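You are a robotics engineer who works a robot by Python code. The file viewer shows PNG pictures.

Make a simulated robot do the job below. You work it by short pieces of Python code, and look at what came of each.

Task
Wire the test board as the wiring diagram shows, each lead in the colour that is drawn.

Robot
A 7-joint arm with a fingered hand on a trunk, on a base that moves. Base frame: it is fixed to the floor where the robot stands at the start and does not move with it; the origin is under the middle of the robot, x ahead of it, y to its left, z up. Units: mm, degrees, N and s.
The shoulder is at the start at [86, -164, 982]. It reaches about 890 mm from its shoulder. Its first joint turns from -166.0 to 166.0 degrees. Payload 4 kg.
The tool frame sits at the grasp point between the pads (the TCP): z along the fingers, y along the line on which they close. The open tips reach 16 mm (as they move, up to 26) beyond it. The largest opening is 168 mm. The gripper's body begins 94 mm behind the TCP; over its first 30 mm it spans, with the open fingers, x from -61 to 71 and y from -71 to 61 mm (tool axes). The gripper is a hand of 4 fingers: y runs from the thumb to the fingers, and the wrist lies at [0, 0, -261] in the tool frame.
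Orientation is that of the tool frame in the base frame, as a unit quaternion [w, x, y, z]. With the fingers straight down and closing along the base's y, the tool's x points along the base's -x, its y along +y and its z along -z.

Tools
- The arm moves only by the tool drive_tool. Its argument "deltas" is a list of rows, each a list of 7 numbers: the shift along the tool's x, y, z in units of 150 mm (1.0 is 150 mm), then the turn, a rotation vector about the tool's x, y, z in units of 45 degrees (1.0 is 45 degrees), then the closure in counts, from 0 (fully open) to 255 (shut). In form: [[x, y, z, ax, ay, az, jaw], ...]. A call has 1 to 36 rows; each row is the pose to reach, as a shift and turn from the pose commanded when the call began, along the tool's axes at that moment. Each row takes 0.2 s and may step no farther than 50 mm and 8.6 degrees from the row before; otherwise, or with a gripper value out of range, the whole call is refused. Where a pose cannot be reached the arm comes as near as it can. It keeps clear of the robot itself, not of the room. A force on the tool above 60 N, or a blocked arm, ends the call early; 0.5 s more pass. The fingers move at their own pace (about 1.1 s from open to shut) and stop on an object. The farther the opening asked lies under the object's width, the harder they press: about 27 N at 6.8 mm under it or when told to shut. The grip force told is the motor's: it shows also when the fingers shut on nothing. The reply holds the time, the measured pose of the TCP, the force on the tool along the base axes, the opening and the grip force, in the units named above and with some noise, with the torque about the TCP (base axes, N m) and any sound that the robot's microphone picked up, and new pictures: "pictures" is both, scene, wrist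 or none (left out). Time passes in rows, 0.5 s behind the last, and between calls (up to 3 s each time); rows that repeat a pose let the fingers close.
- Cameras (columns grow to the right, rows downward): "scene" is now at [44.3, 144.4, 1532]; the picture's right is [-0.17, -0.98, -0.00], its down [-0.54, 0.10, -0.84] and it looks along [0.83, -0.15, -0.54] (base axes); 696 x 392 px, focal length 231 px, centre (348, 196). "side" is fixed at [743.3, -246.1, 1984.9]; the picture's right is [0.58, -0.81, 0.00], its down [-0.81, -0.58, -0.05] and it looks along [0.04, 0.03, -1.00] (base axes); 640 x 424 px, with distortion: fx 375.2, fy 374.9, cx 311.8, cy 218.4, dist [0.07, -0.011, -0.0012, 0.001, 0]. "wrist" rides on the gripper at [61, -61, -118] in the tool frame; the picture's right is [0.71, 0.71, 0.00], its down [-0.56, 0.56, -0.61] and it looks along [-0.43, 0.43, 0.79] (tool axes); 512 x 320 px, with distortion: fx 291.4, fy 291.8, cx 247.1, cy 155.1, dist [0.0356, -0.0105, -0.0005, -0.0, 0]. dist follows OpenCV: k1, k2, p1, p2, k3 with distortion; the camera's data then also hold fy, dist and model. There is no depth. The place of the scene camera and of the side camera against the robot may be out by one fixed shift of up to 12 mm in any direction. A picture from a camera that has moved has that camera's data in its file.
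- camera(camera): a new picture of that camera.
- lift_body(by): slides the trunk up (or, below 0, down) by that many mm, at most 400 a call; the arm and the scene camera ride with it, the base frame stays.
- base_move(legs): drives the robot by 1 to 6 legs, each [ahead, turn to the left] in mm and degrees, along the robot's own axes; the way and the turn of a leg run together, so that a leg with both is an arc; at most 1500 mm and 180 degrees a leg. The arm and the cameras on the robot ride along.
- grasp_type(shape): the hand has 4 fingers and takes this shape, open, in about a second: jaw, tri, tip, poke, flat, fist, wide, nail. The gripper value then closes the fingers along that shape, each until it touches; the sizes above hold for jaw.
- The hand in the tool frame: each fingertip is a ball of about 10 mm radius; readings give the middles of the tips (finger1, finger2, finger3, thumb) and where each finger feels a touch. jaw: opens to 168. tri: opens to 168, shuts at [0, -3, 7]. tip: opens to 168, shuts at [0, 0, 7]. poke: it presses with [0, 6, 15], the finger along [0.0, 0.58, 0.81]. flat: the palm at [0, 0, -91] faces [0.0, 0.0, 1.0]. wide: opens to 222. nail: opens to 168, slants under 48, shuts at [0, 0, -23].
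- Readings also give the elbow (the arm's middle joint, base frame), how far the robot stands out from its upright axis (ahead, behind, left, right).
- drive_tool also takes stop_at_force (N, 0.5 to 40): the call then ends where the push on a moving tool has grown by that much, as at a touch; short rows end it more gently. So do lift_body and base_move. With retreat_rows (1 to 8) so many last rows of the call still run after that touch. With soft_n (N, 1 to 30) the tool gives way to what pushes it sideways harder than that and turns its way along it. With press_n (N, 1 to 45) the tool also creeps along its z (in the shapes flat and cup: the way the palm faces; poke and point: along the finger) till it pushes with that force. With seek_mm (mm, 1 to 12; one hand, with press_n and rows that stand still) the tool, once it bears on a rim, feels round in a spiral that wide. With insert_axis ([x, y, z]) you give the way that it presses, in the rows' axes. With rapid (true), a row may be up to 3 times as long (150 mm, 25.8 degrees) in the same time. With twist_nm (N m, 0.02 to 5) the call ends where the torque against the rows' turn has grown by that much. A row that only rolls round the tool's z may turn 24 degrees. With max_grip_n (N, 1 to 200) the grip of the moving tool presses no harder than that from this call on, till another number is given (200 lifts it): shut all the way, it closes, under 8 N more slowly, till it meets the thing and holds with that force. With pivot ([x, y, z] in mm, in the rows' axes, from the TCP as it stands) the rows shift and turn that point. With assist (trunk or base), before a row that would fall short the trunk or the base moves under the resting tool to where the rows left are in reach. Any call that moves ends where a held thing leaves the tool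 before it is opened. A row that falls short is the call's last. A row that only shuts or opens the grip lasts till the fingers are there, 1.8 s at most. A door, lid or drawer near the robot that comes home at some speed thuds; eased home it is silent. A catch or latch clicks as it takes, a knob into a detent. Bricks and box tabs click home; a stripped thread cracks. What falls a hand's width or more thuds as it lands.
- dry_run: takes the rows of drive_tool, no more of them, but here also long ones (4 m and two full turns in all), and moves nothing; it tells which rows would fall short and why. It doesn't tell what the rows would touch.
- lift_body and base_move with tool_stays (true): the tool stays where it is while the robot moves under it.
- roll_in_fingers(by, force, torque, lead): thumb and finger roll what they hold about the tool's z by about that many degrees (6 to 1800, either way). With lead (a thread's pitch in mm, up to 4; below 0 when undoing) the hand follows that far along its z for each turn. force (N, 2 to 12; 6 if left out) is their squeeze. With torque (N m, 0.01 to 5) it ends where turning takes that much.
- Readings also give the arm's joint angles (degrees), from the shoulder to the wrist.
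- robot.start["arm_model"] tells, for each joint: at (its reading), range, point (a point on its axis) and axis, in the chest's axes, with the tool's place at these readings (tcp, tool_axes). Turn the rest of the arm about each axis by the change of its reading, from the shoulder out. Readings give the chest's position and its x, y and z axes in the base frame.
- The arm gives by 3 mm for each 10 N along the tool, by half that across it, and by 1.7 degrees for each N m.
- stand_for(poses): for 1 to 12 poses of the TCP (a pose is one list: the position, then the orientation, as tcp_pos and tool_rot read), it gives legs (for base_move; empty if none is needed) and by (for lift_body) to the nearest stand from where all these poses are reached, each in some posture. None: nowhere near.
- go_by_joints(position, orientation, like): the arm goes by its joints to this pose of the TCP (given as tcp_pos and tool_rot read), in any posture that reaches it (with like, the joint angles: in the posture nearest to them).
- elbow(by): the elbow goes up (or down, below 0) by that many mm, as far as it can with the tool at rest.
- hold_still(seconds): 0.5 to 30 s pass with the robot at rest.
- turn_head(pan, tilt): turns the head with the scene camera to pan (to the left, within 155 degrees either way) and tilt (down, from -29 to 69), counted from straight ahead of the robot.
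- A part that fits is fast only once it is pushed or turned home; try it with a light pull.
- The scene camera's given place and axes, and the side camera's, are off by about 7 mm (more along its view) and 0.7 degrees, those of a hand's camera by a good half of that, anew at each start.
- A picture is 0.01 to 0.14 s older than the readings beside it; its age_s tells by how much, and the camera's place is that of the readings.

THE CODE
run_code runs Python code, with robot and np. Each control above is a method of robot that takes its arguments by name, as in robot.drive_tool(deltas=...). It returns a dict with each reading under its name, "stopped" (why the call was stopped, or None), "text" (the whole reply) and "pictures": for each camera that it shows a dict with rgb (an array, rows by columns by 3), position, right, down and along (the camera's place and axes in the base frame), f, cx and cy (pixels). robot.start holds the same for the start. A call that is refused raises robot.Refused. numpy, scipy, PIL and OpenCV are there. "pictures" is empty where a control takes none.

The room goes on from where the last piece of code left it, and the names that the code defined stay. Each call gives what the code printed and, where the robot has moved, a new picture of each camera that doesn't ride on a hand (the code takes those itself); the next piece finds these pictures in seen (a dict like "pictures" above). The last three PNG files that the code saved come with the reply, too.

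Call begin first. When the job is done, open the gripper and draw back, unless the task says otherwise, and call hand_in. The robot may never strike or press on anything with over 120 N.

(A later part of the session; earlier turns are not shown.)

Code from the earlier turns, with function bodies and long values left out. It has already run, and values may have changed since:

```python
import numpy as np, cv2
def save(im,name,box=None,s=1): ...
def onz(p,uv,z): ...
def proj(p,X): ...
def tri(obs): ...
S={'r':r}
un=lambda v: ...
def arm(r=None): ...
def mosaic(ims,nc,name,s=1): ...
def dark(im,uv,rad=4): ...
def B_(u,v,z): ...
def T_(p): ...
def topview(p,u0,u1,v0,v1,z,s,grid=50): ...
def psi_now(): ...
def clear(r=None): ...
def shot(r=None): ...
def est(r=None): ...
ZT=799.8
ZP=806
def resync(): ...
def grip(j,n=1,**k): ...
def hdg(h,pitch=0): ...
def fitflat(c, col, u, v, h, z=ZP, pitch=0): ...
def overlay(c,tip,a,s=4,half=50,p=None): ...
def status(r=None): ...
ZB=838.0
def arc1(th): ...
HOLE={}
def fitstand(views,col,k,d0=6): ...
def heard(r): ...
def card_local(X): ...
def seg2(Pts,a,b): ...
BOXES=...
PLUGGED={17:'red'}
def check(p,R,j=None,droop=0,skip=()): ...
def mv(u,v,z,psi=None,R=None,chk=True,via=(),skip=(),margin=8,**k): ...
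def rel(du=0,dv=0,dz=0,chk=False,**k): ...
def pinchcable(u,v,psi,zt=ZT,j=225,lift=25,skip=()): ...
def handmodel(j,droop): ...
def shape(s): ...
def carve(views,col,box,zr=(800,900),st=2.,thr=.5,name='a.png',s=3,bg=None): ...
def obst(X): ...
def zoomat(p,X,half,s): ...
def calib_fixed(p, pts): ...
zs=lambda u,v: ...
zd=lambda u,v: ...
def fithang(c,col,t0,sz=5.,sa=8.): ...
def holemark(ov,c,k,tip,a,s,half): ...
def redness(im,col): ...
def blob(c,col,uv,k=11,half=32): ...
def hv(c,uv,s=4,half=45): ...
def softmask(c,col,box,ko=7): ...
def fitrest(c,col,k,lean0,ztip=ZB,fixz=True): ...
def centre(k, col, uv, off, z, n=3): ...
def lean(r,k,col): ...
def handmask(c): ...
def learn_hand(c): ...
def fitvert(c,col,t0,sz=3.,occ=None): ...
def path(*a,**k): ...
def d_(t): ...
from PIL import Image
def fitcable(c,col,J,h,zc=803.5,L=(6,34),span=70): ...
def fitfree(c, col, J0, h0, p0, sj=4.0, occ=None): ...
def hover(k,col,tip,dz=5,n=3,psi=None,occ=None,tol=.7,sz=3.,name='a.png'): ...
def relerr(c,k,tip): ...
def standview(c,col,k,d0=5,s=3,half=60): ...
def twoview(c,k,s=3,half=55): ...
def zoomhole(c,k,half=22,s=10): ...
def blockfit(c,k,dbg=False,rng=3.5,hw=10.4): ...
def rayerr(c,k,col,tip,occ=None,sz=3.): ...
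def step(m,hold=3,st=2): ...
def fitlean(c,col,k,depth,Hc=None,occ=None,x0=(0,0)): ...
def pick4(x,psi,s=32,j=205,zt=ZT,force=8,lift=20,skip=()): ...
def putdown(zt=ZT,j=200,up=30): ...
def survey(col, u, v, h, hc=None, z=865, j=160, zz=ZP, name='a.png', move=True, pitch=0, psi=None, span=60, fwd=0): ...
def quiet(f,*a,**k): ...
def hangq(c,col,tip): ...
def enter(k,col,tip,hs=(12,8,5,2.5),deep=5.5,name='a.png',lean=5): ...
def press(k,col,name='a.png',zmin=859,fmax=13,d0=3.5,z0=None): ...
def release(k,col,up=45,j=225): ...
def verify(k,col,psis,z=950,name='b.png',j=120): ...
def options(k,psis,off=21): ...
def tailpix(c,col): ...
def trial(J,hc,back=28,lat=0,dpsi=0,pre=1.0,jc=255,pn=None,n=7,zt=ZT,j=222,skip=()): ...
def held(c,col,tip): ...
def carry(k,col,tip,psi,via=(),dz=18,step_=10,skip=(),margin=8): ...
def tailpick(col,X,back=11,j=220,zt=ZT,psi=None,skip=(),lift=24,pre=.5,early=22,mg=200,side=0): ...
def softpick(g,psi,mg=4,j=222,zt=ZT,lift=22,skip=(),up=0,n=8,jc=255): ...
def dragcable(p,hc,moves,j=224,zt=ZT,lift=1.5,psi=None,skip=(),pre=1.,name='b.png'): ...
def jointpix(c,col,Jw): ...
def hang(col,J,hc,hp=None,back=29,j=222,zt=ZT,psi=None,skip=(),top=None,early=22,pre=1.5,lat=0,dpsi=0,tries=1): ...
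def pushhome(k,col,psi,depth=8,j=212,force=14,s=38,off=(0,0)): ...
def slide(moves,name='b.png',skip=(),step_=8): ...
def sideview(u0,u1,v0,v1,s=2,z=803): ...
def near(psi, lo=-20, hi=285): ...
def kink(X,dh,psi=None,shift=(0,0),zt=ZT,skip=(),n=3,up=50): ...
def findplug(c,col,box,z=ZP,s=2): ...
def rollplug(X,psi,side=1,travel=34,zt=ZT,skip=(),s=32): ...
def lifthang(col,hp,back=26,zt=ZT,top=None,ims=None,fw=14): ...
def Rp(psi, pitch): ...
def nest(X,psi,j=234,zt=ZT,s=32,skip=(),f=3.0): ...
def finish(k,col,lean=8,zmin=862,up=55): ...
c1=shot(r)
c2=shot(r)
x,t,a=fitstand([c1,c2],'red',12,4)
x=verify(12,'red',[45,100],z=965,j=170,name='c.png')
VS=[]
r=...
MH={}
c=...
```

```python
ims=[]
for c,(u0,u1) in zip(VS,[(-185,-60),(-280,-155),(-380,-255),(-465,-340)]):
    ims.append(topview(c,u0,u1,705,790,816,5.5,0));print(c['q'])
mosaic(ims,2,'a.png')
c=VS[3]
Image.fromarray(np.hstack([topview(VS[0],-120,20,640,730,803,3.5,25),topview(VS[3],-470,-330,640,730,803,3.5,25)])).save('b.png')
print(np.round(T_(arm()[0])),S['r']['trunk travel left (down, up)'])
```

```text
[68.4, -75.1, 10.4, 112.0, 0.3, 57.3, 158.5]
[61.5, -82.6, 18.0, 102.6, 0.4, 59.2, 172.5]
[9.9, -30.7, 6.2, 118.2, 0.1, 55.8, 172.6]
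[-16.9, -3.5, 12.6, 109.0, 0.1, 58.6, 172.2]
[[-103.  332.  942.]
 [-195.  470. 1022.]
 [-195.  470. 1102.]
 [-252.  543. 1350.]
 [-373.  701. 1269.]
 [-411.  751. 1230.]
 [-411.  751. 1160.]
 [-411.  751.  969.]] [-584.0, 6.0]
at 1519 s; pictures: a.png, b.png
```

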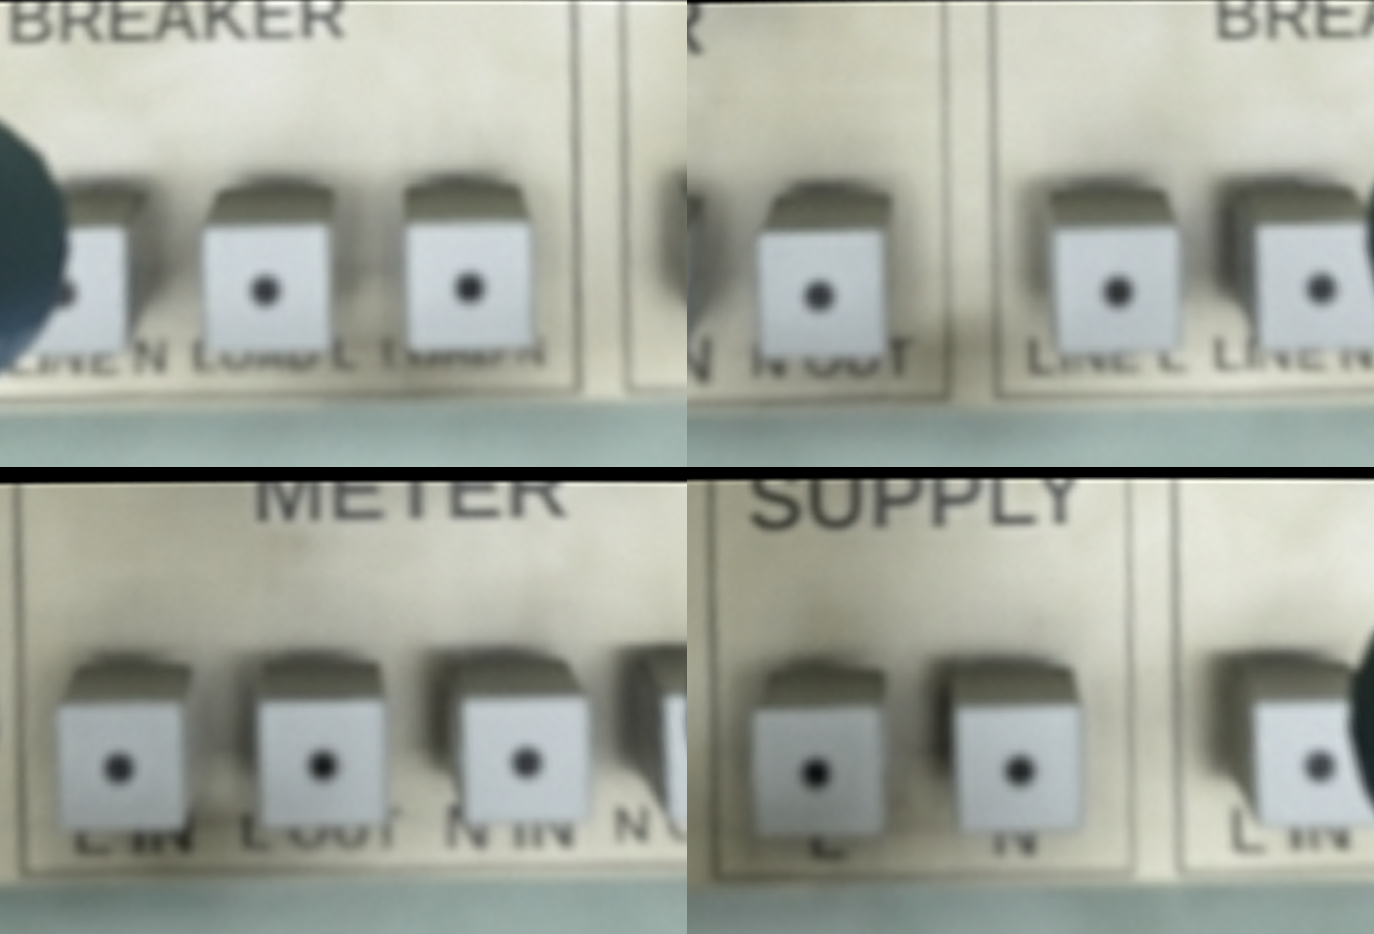

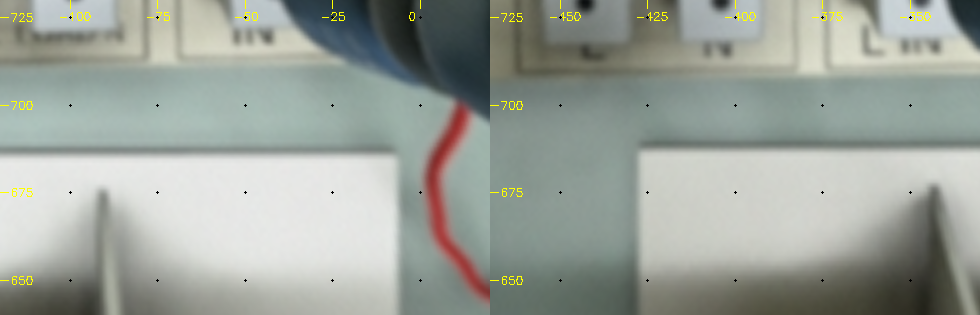

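```python
for k in range(1,9): HOLE[k]=HOLE[k]+[.55,1.7,0]
for k in (9,10): HOLE[k]=HOLE[k]+[.8,1.1,0]
r=mv(-380,800,1000,135,step=20);print(clear(),S['r']['joint angles'],S['r']['trunk travel left (down, up)'])
VB=[]
for u in (-400,-290,-170,-50):
    r=mv(u,825,1000,225,step=25,hold=2);r=rel(j=0,hold=2,pictures='wrist');VB.append(shot(r));print(u,clear(),S['r']['joint angles'],S['r']['trunk travel left (down, up)'])
mosaic([c['rgb'][:240] for c in VB],2,'a.png',1.4)
```

```text
{'j2': 26, 'up': 81, 'fore': 185, 'hand': 90} [-1.8, -17.0, 15.2, 98.2, 0.2, 66.4, 80.2] [-584.0, 6.0]
-400 {'j2': 21, 'up': 71, 'fore': 185, 'hand': 115} [5.8, -27.6, 24.4, 85.2, 0.0, 70.5, -6.1] [-584.0, 6.0]
  !! arm near card {'j2': -59, 'up': 42, 'fore': 192, 'hand': 116}
  !! arm near card {'j2': -59, 'up': 42, 'fore': 192, 'hand': 116}
-290 {'j2': -59, 'up': 42, 'fore': 192, 'hand': 116} [18.1, -31.7, 15.1, 98.6, 0.0, 66.4, -14.3] [-584.0, 6.0]
-170 {'j2': 22, 'up': 68, 'fore': 193, 'hand': 115} [29.7, -30.3, 8.1, 107.7, 0.0, 64.2, -27.4] [-584.0, 6.0]
-50 {'j2': 31, 'up': 99, 'fore': 193, 'hand': 117} [40.8, -26.4, 7.2, 108.7, 0.1, 64.2, -42.4] [-584.0, 6.0]
at 1533 s; pictures: scene, side, a.png
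```

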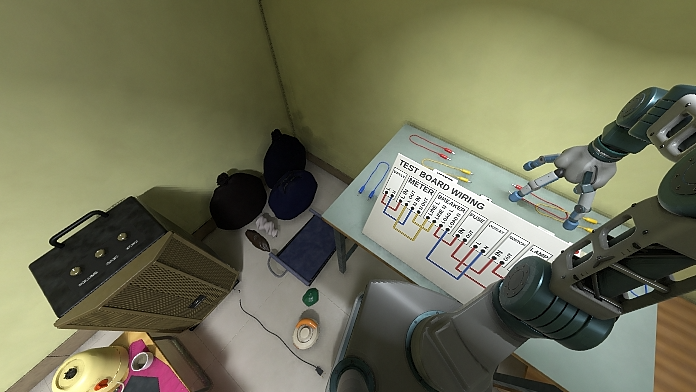

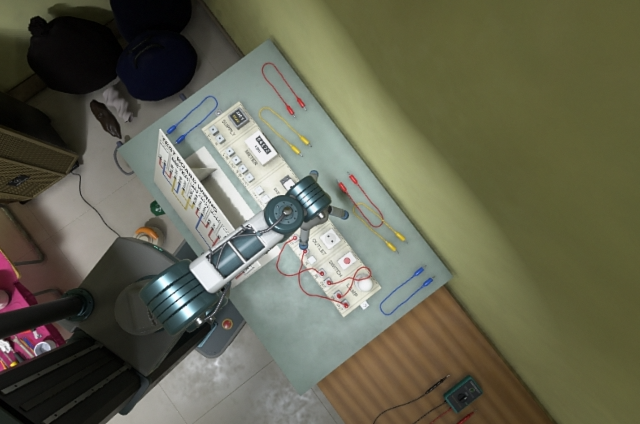

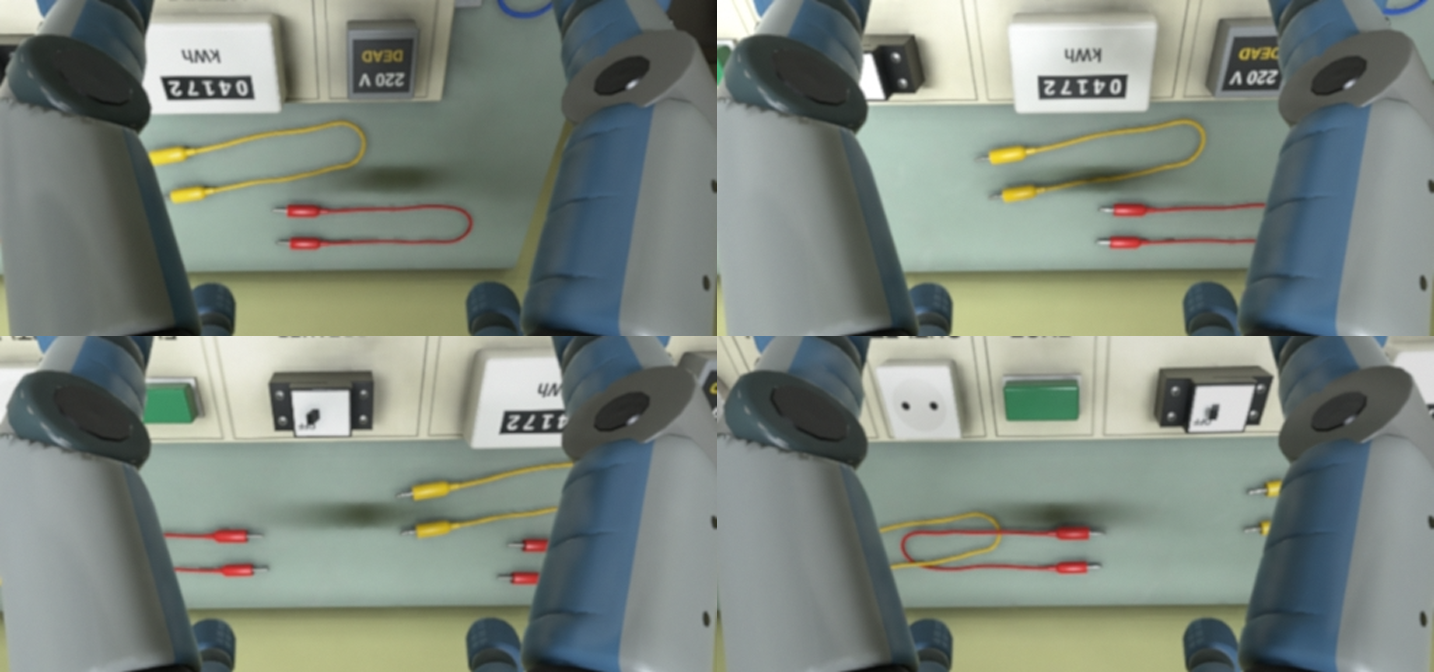

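```python
def card_d(X):
    L=card_local(np.atleast_2d(X));du=np.maximum(0,np.maximum(-418-L[:,0],L[:,0]-3))
    d=np.hypot(seg2(L[:,1:],(2,802),(153,1068))-3,du);behind=L[:,1]>2+(L[:,2]-802)*151/266
    for gu in (-81,-333):
        n=un([1,0.27]);e=np.maximum((L[:,1]-182)*n[0]+(L[:,2]-803)*n[1],0)
        inside=np.maximum(e,np.maximum(L[:,2]-1010,0));d=np.minimum(d,np.hypot(inside,np.maximum(abs(L[:,0]-gu)-3,0))+1000*(~behind))
    return d
for nm,o in dict(meter=[(0,277,112),(1,433,111)],supply=[(0,351,98),(1,502,96)],breaker=[(2,293,100),(3,471,96)],lever=[(2,313,80),(3,496,76)],fuse=[(2,193,86),(3,361,84)]).items():
    P,e=tri([(VB[i],np.array([x,y])/1.4) for i,x,y in o]);print(nm,T_(P),e)
for c,col,bx in [(VB[0],'red',(-450,-250,930,1050)),(VB[1],'yellow',(-330,-170,880,1000)),(VB[3],'red',(-120,20,920,1040))]: print(col,np.round(findplug(c,col,bx),0).tolist())
Image.fromarray(np.vstack([np.hstack([topview(VB[0],-560,-310,780,1065,804,2.6,50),topview(VB[1],-380,-130,780,1065,804,2.6,50)]),np.hstack([topview(VB[2],-290,-40,780,1065,804,2.6,50),topview(VB[3],-130,120,780,1065,804,2.6,50)])])).save('a.png')
```

```text
meter [-350.9  852.1  859.9] [0.2 0.2]
supply [-401.7  848.4  843.9] [0.3 0.3]
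breaker [-133.5  843.3  860.4] [0.2 0.2]
lever [-147.5  830.4  859.2] [0.1 0.1]
fuse [-60.3 843.  837.6] [0. 0.]
red [[-356.0, 1020.0, 1.0], [-357.0, 978.0, 0.0]]
yellow [[-249.0, 957.0, 13.0], [-241.0, 916.0, 12.0]]
red [[-57.0, 1007.0, 182.0], [-58.0, 964.0, 180.0]]
at 1533 s; pictures: a.png
```

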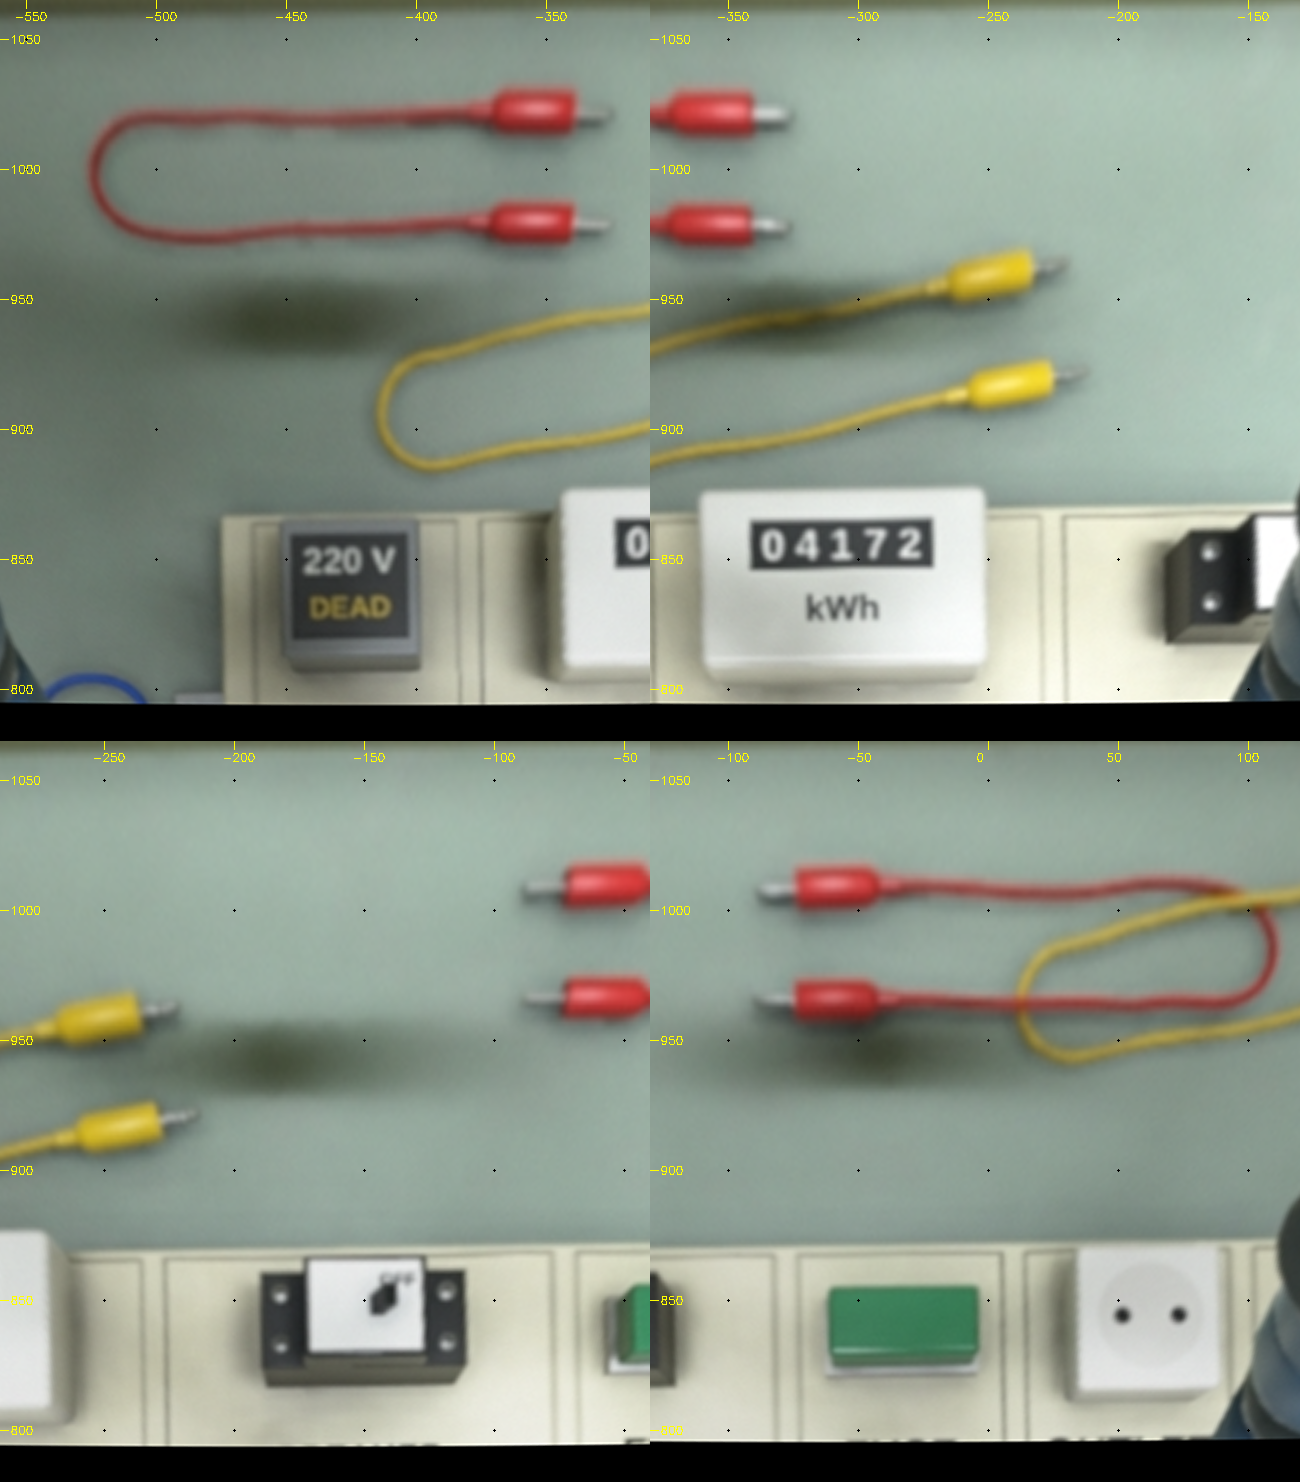

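```python
BOXES['supply']=((-448,803,810),(-396,852,846));BOXES['fuse']=((-64,812,810),(-3,848,840));BOXES['breaker']=((-192,808,810),(-112,850,870));BOXES['meter']=((-356,797,810),(-252,855,861))
def view(u,v,psi,z=875,j=140,col=None,half=80,name='a.png',off=12,zz=806):
    p=np.array([u,v])+off*T_(hdg(psi+45))[:2]*0
    r=mv(p[0],p[1],z,psi,j=j,hold=2,step=25,pictures='wrist');c=shot(r);S['c']=c
    if name: Image.fromarray(topview(c,u-half,u+half,v-half,v+half,zz,3.2,25)).save(name)
    if col:
        L=findplug(c,col,(u-half,u+half,v-half,v+half),zz);print(np.round(L,1).tolist());return L
def refine(col,X,psi=None,z=872,j=150,zz=ZP):
    # view with the plug lengthwise in the picture
    if psi is None: psi=min([p for p in [X[2]-45+180*i for i in range(-3,4)] if PR[0]<=p<=PR[1]],key=lambda p:abs(p-psi_now()))
    p=X[:2]+6*T_(hdg(psi+45))[:2]
    r=mv(p[0],p[1],z,psi,j=j,hold=2,step=25,pictures='wrist');c=shot(r);S['c']=c
    x,q=fitflat(c,col,*X,zz);print('plug',x,'q',round(q,2));assert q>.8 and np.hypot(*(x[:2]-X[:2]))<14
    return x
def kink(X,dh,psi=None,shift=(0,0),zt=ZT,skip=(),n=3,up=50):
    if psi is None:
        psi=min([p for p in near(X[2]+45,*PR) if PR[0]<=p+dh<=PR[1]],key=lambda p:abs(p-psi_now()))
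    c=nest(X,psi,zt=zt,skip=skip);Jt=X[:2]-27*T_(hdg(X[2]))[:2];mvs=[]
    for i in range(1,n+1):
        p=Jt+np.array(shift)*i/n+25*T_(hdg(X[2]+dh*i/n))[:2];mvs.append((p[0],p[1],psi+dh*i/n))
    quiet(slide,mvs,'c.png',skip);r=rel(dz=up,step=8,hold=1);resync()
    return np.array([*(Jt+shift+27*T_(hdg(X[2]+dh))[:2]),X[2]+dh])
PR=(60,350)
grip(150,4);mv(-200,900,960,290,step=25)
X=refine('yellow',np.array([-241,916,12.]),psi=327,z=885)
X2=kink(X,-62,shift=(20,10))
X,J,hc=survey('yellow',*X2,hc=12,name='b.png',j=150,z=885,psi=327)
```

```text
plug [-242.   914.9   10.9] q 0.95
Traceback (most recent call last):
  File "code196", line 19, in kink
    c=nest(X,psi,zt=zt,skip=skip);Jt=X[:2]-27*T_(hdg(X[2]))[:2];mvs=[]
  File "code186", line 4, in nest
    goto(g[0],g[1],zt+42,psi,j=j,step=15,hold=1,skip=TIPS+list(skip),tol=.7)
    ~~~~^^^^^^^^^^^^^^^^^^^^^^^^^^^^^^^^^^^^^^^^^^^^^^^^^^^^^^^^^^^^^^^^^^^^
  File "code17", line 3, in goto
    r=mv(u,v,z,psi,R,**k)
  File "code67", line 71, in mv
    if not t.startswith('every row'): raise Short(t[:330])
                                      ^^^^^^^^^^^^^^^^^^^^
Short: would fall short: row 2 (row 2: joint 4, 5, 7 at its end (1 is at the shoulder); short by 13.0 mm and 52.0 degrees; another posture of the arm reaches the last pose; with assist the robot looks for a place from which the rows are in reach)
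fingertips at the last pose, as now bent (base frame): [[979.0, -12.0, 835.0], [972.0, -74
at 1539 s; pictures: scene, side
```

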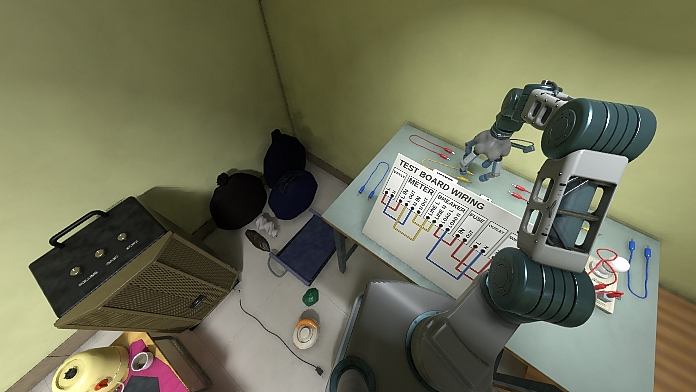

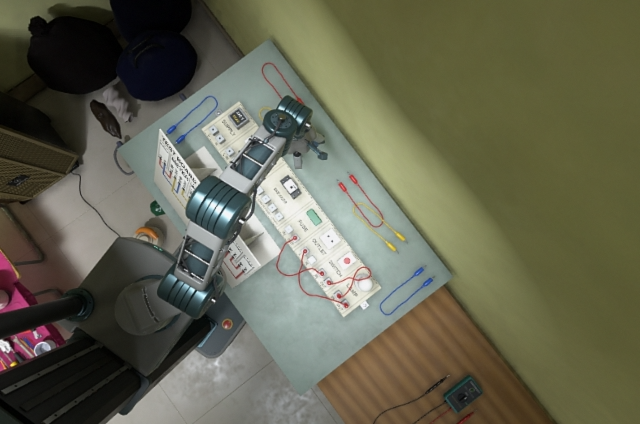

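```python
import inspect
def pnow():
    return psi_now()%360
def kink(X,dh,psi=None,shift=(0,0),zt=ZT,skip=(),n=3,up=50):
    if psi is None:
        psi=min([p for p in near(X[2]+45,*PR) if PR[0]<=p+dh<=PR[1]],key=lambda p:abs(p-pnow()))
    c=nest(X,psi,zt=zt,skip=skip);Jt=X[:2]-27*T_(hdg(X[2]))[:2];mvs=[]
    for i in range(1,n+1):
        p=Jt+np.array(shift)*i/n+25*T_(hdg(X[2]+dh*i/n))[:2];mvs.append((p[0],p[1],psi+dh*i/n))
    quiet(slide,mvs,'c.png',skip);r=rel(dz=up,step=8,hold=1);resync()
    return np.array([*(Jt+shift+27*T_(hdg(X[2]+dh))[:2]),X[2]+dh])
def refine(col,X,psi=None,z=872,j=150,zz=ZP):
    X=np.array(X,float)
    if psi is None: psi=min([p for p in [X[2]-45+180*i for i in range(-3,4)] if PR[0]<=p<=PR[1]],key=lambda p:abs(p-pnow()))
    p=X[:2]+6*T_(hdg(psi+45))[:2]
    r=mv(p[0],p[1],z,psi,j=j,hold=2,step=25,pictures='wrist');c=shot(r);S['c']=c
    x,q=fitflat(c,col,*X,zz);print('plug',x,'q',round(q,2));assert q>.8 and np.hypot(*(x[:2]-X[:2]))<14
    return x
def press(k,col,name='a.png',zmin=859,fmax=13,d0=3.5,z0=None):
    c=shot();ims=[];ln,ov=fitlean(c,col,k,d0);ims.append(ov);zt=z0;snap=False;F=np.zeros(3);frozen=False;log=[]
    for i in range(26):
        lim=5 if F[2]<2 else 3
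        m=np.zeros(2) if frozen else np.clip(-ln*(.9 if F[2]<2 else .6),-lim,lim)
        dz=-3 if F[2]<1.5 else -2
        if np.hypot(*ln)>4.5 and F[2]>2.5 and not frozen: dz=-.3
        c=step([*m,dz],3);r=S['r'];F=T_(r['mean force']);z=est()[2];hd=heard(r);snap=snap or any('snap' in x for x in hd)
        if zt is None and F[2]>2: zt=z
        dep=d0 if zt is None else min(16,d0+.8*max(0,zt-z))
        ln,ov=fitlean(c,col,k,dep,x0=ln);ims.append(ov)
        log.append('z%.0f F%.1f ln%.0f,%.0f%s'%(z,F[2],ln[0],ln[1],' SNAP' if hd else ''))
        if zt is not None and zt-z>4 and np.hypot(*ln)<3: frozen=True
        if F[2]>fmax or z<zmin or np.hypot(*ln)>22 or np.hypot(*F[:2])>6 or (snap and F[2]>11): break
        if np.hypot(*(est()[:2]-HOLE[k][:2]))>36 or (z<874 and F[2]<1.2): log.append('GUARD: cable slipped?');break
    print(' | '.join(log));print('at',est(),'F',F,'snap',snap)
    idx=np.unique(np.linspace(0,len(ims)-1,10).round().astype(int));mosaic([ims[i] for i in idx],5,name)
    return snap
status()
Image.fromarray(sideview(-600,400,560,1080,1.4)).save('a.png')
c=shot();save(c['rgb'],'b.png',s=2)
print(X,PLUGGED)
```

```text
at [-234.6  917.5  885.3] gap 67.6 grip 0.0 F [-0.3  0.6 -0.3] tips [[45, 0, 7], [0, 44, 8], [-44, 0, 8], [0, -44, 7]] touch None 
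[-242.   914.9   10.9] {17: 'red', 16: 'red', 18: 'red', 13: 'red', 15: 'red', 12: 'red'}
at 1539 s; pictures: a.png, b.png
```

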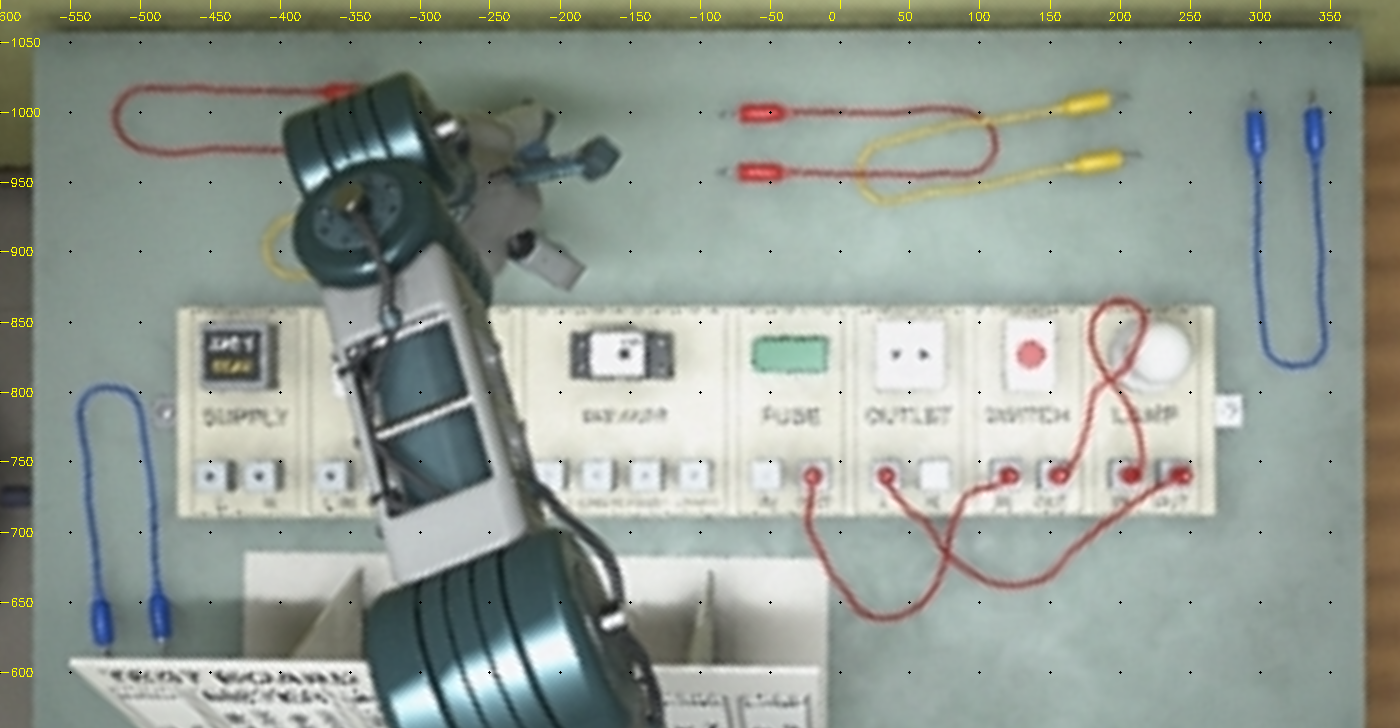

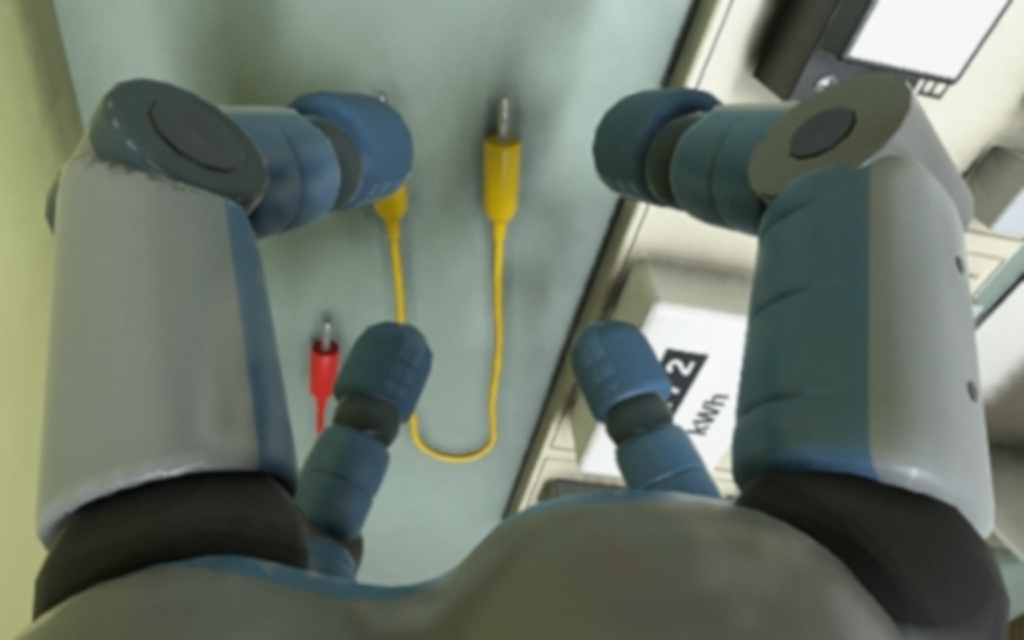

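```python
X=refine('yellow',X,326)
X1=kink(X,-62,psi=326,shift=(20,10))
print(X1)
X,J,hc=survey('yellow',*X1,hc=15,psi=326,z=872,j=150)
```

```text
plug [-241.3  915.6   10.6] q 0.94
nested at [-242.7  914.3  822.1] F [-0.4 -0.3  3.4]
[-231.   899.6  -51.4]
plug [-218.5  910.    -7.7] q 0.95 joint [-245.2  913.6  806. ] cable heading -5 through [-245.2  913.6] q 0.92
at 1558 s; pictures: scene, side, c.png, a.png
```

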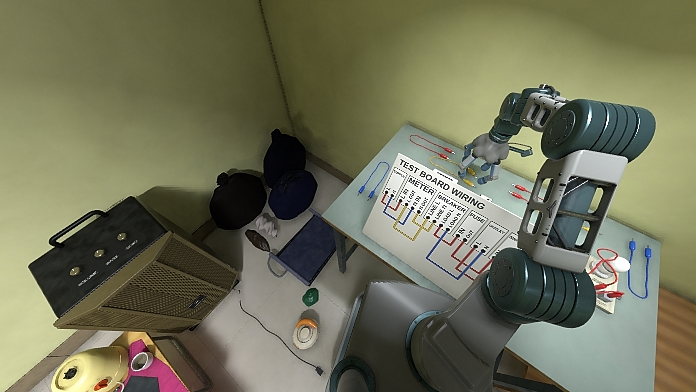

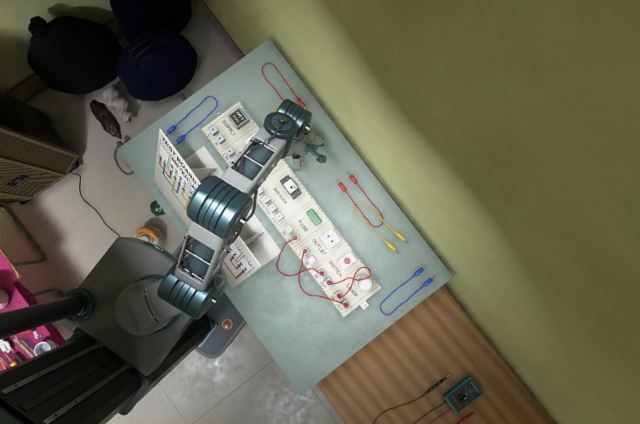

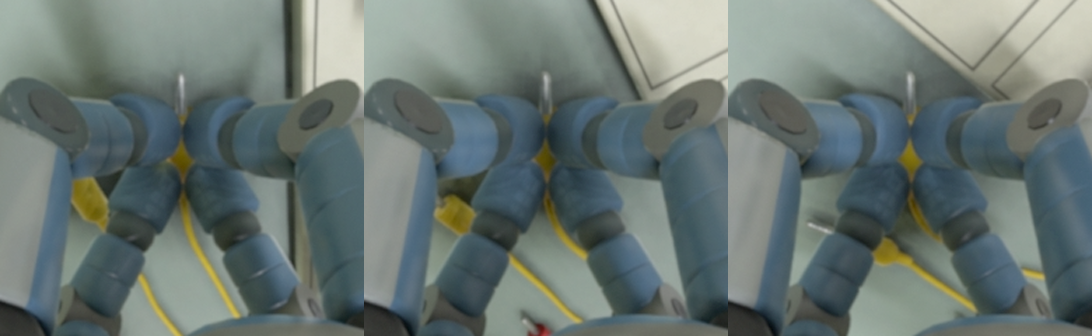

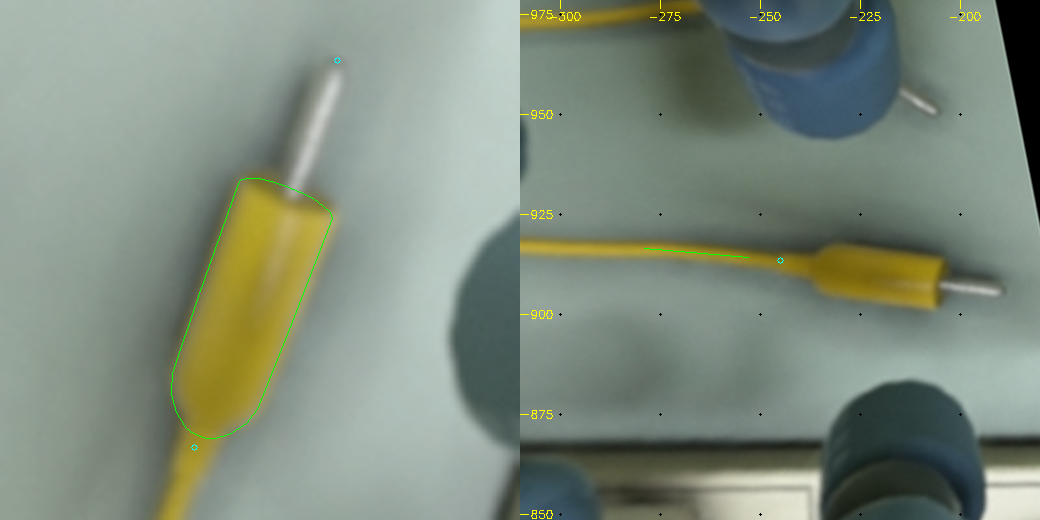

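```python
r=mv(-250,925,900,326,j=100,hold=2,pictures='wrist');c=shot(r)
Image.fromarray(topview(c,-440,-160,850,1040,805,3.5,25)).save('a.png');save(c['rgb'],'b.png',s=2)
print(findplug(c,'yellow',(-330,-170,870,1000)))
```

```text
[array([-230.4,  966. ,  327.8]), array([-218.3,  909.9,  353.4])]
at 1559 s; pictures: scene, side, a.png, b.png
```

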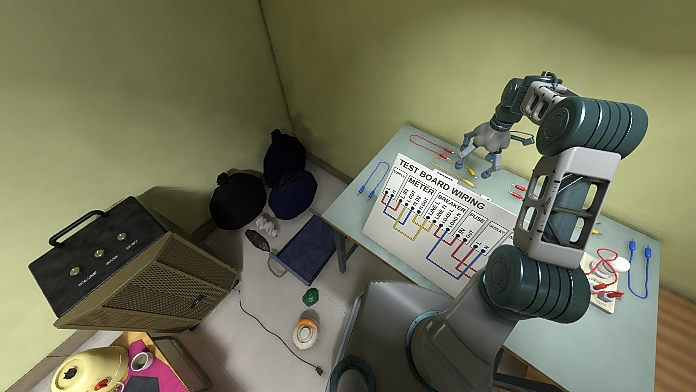

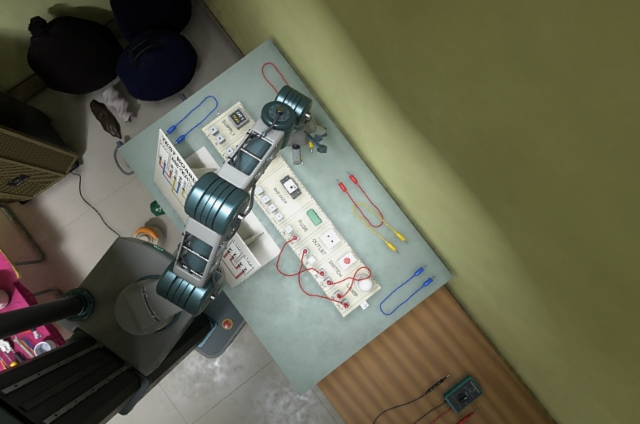

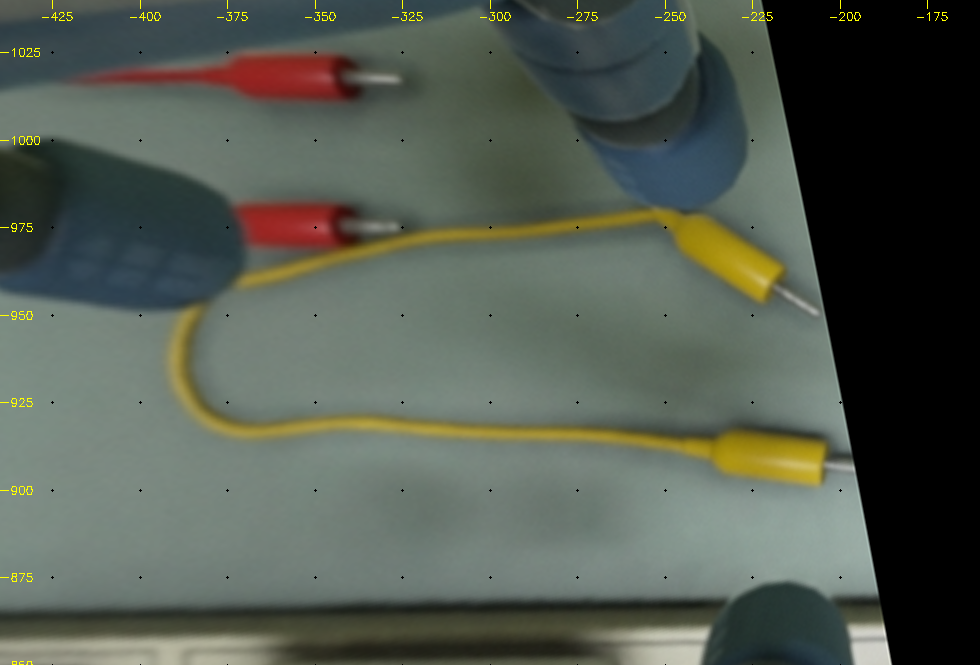

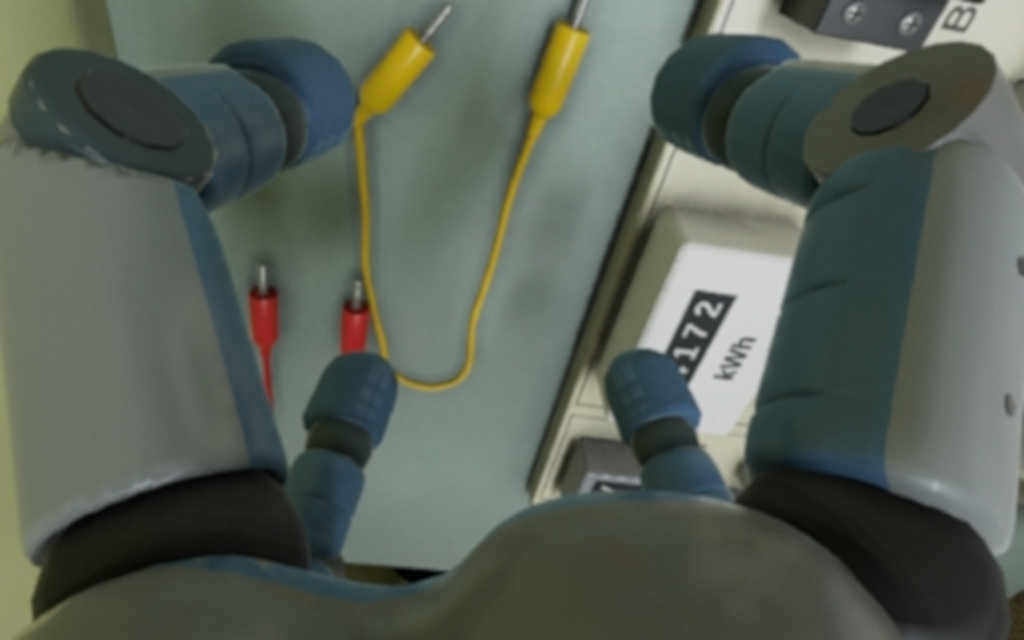

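```python
X,J,hc=survey('yellow',-218.4,910,-7,hc=-4,psi=312,z=872,j=150,name='b.png')
tip=hang('yellow',J,hc,X[2],back=29,j=222,psi=(hc-45)%360)
```

```text
plug [-218.8  909.7   -7.6] q 0.95 joint [-245.6  913.2  806. ] cable heading -4 through [-245.6  913.7] q 0.92
seated at [-275.1  914.6  818.4] F1.9 | shut z820.9 F8.7 [[10, 0, 10], [-1, 9, 10], [-10, 0, 10], [0, -9, 8]]
NOT HANGING tip [ 21.  -33.3  73.4] offset 39.4 q [1.  0.6] at [-261.5  912.9  891.4] [[10, 0, 10], [1, 8, 9], [-10, 0, 10], [0, -9, 8]]
at 1571 s; pictures: scene, side, b.png, a.png
```

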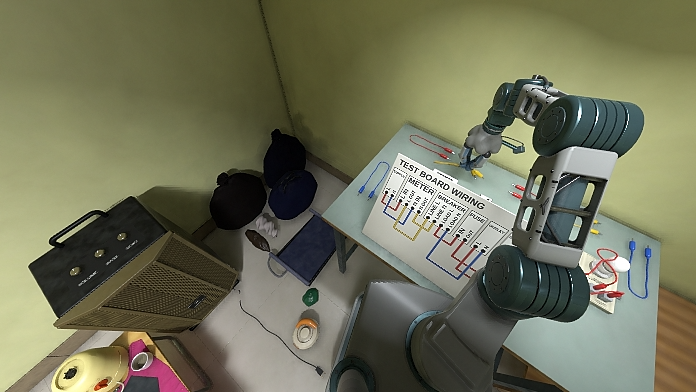

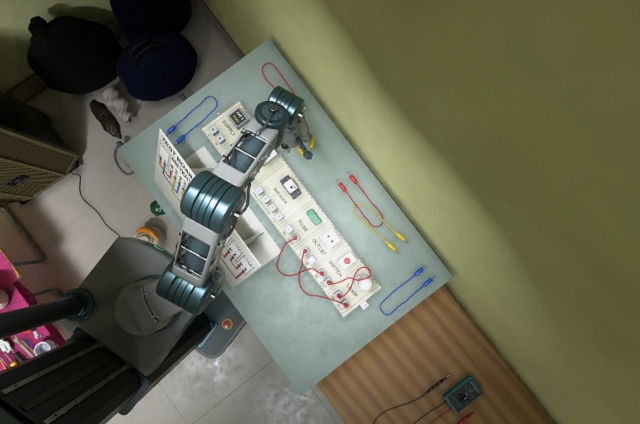

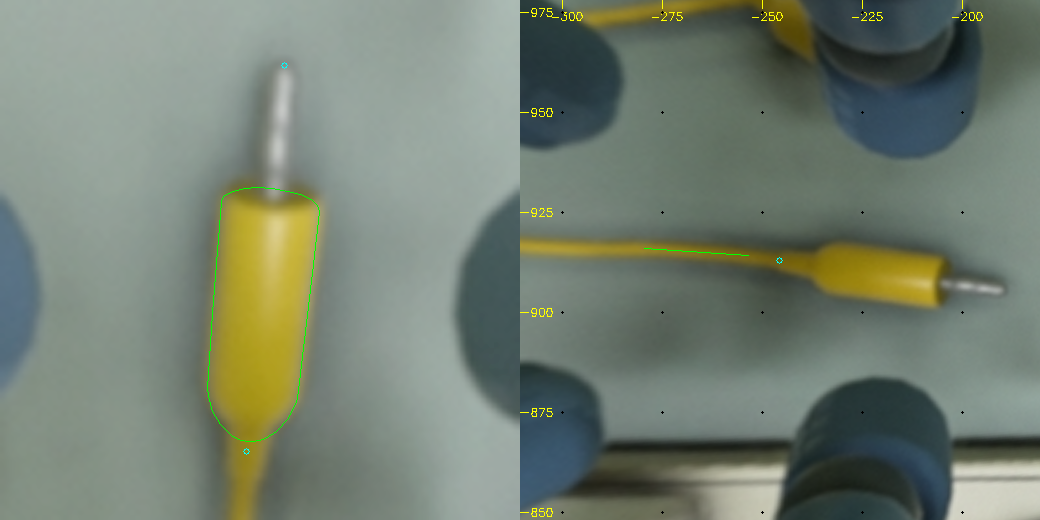

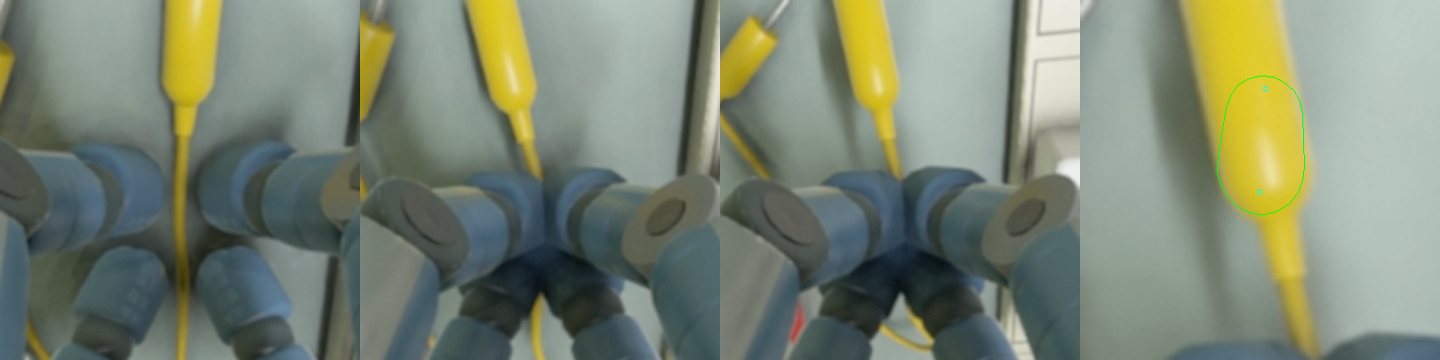

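```python
putdown(j=200,up=60)
r=mv(-120,900,1010,300,j=120,step=30)
r=mv(110,840,1010,235,step=30,hold=2,pictures='wrist');c=shot(r);save(c['rgb'],'a.png',s=2.5)
r=mv(60,830,1000,R=Rp(225,0),step=30,hold=2,pictures='wrist');c=shot(r);save(c['rgb'],'b.png',s=2.5)
```

```text
at 1584 s; pictures: scene, side, a.png, b.png
```

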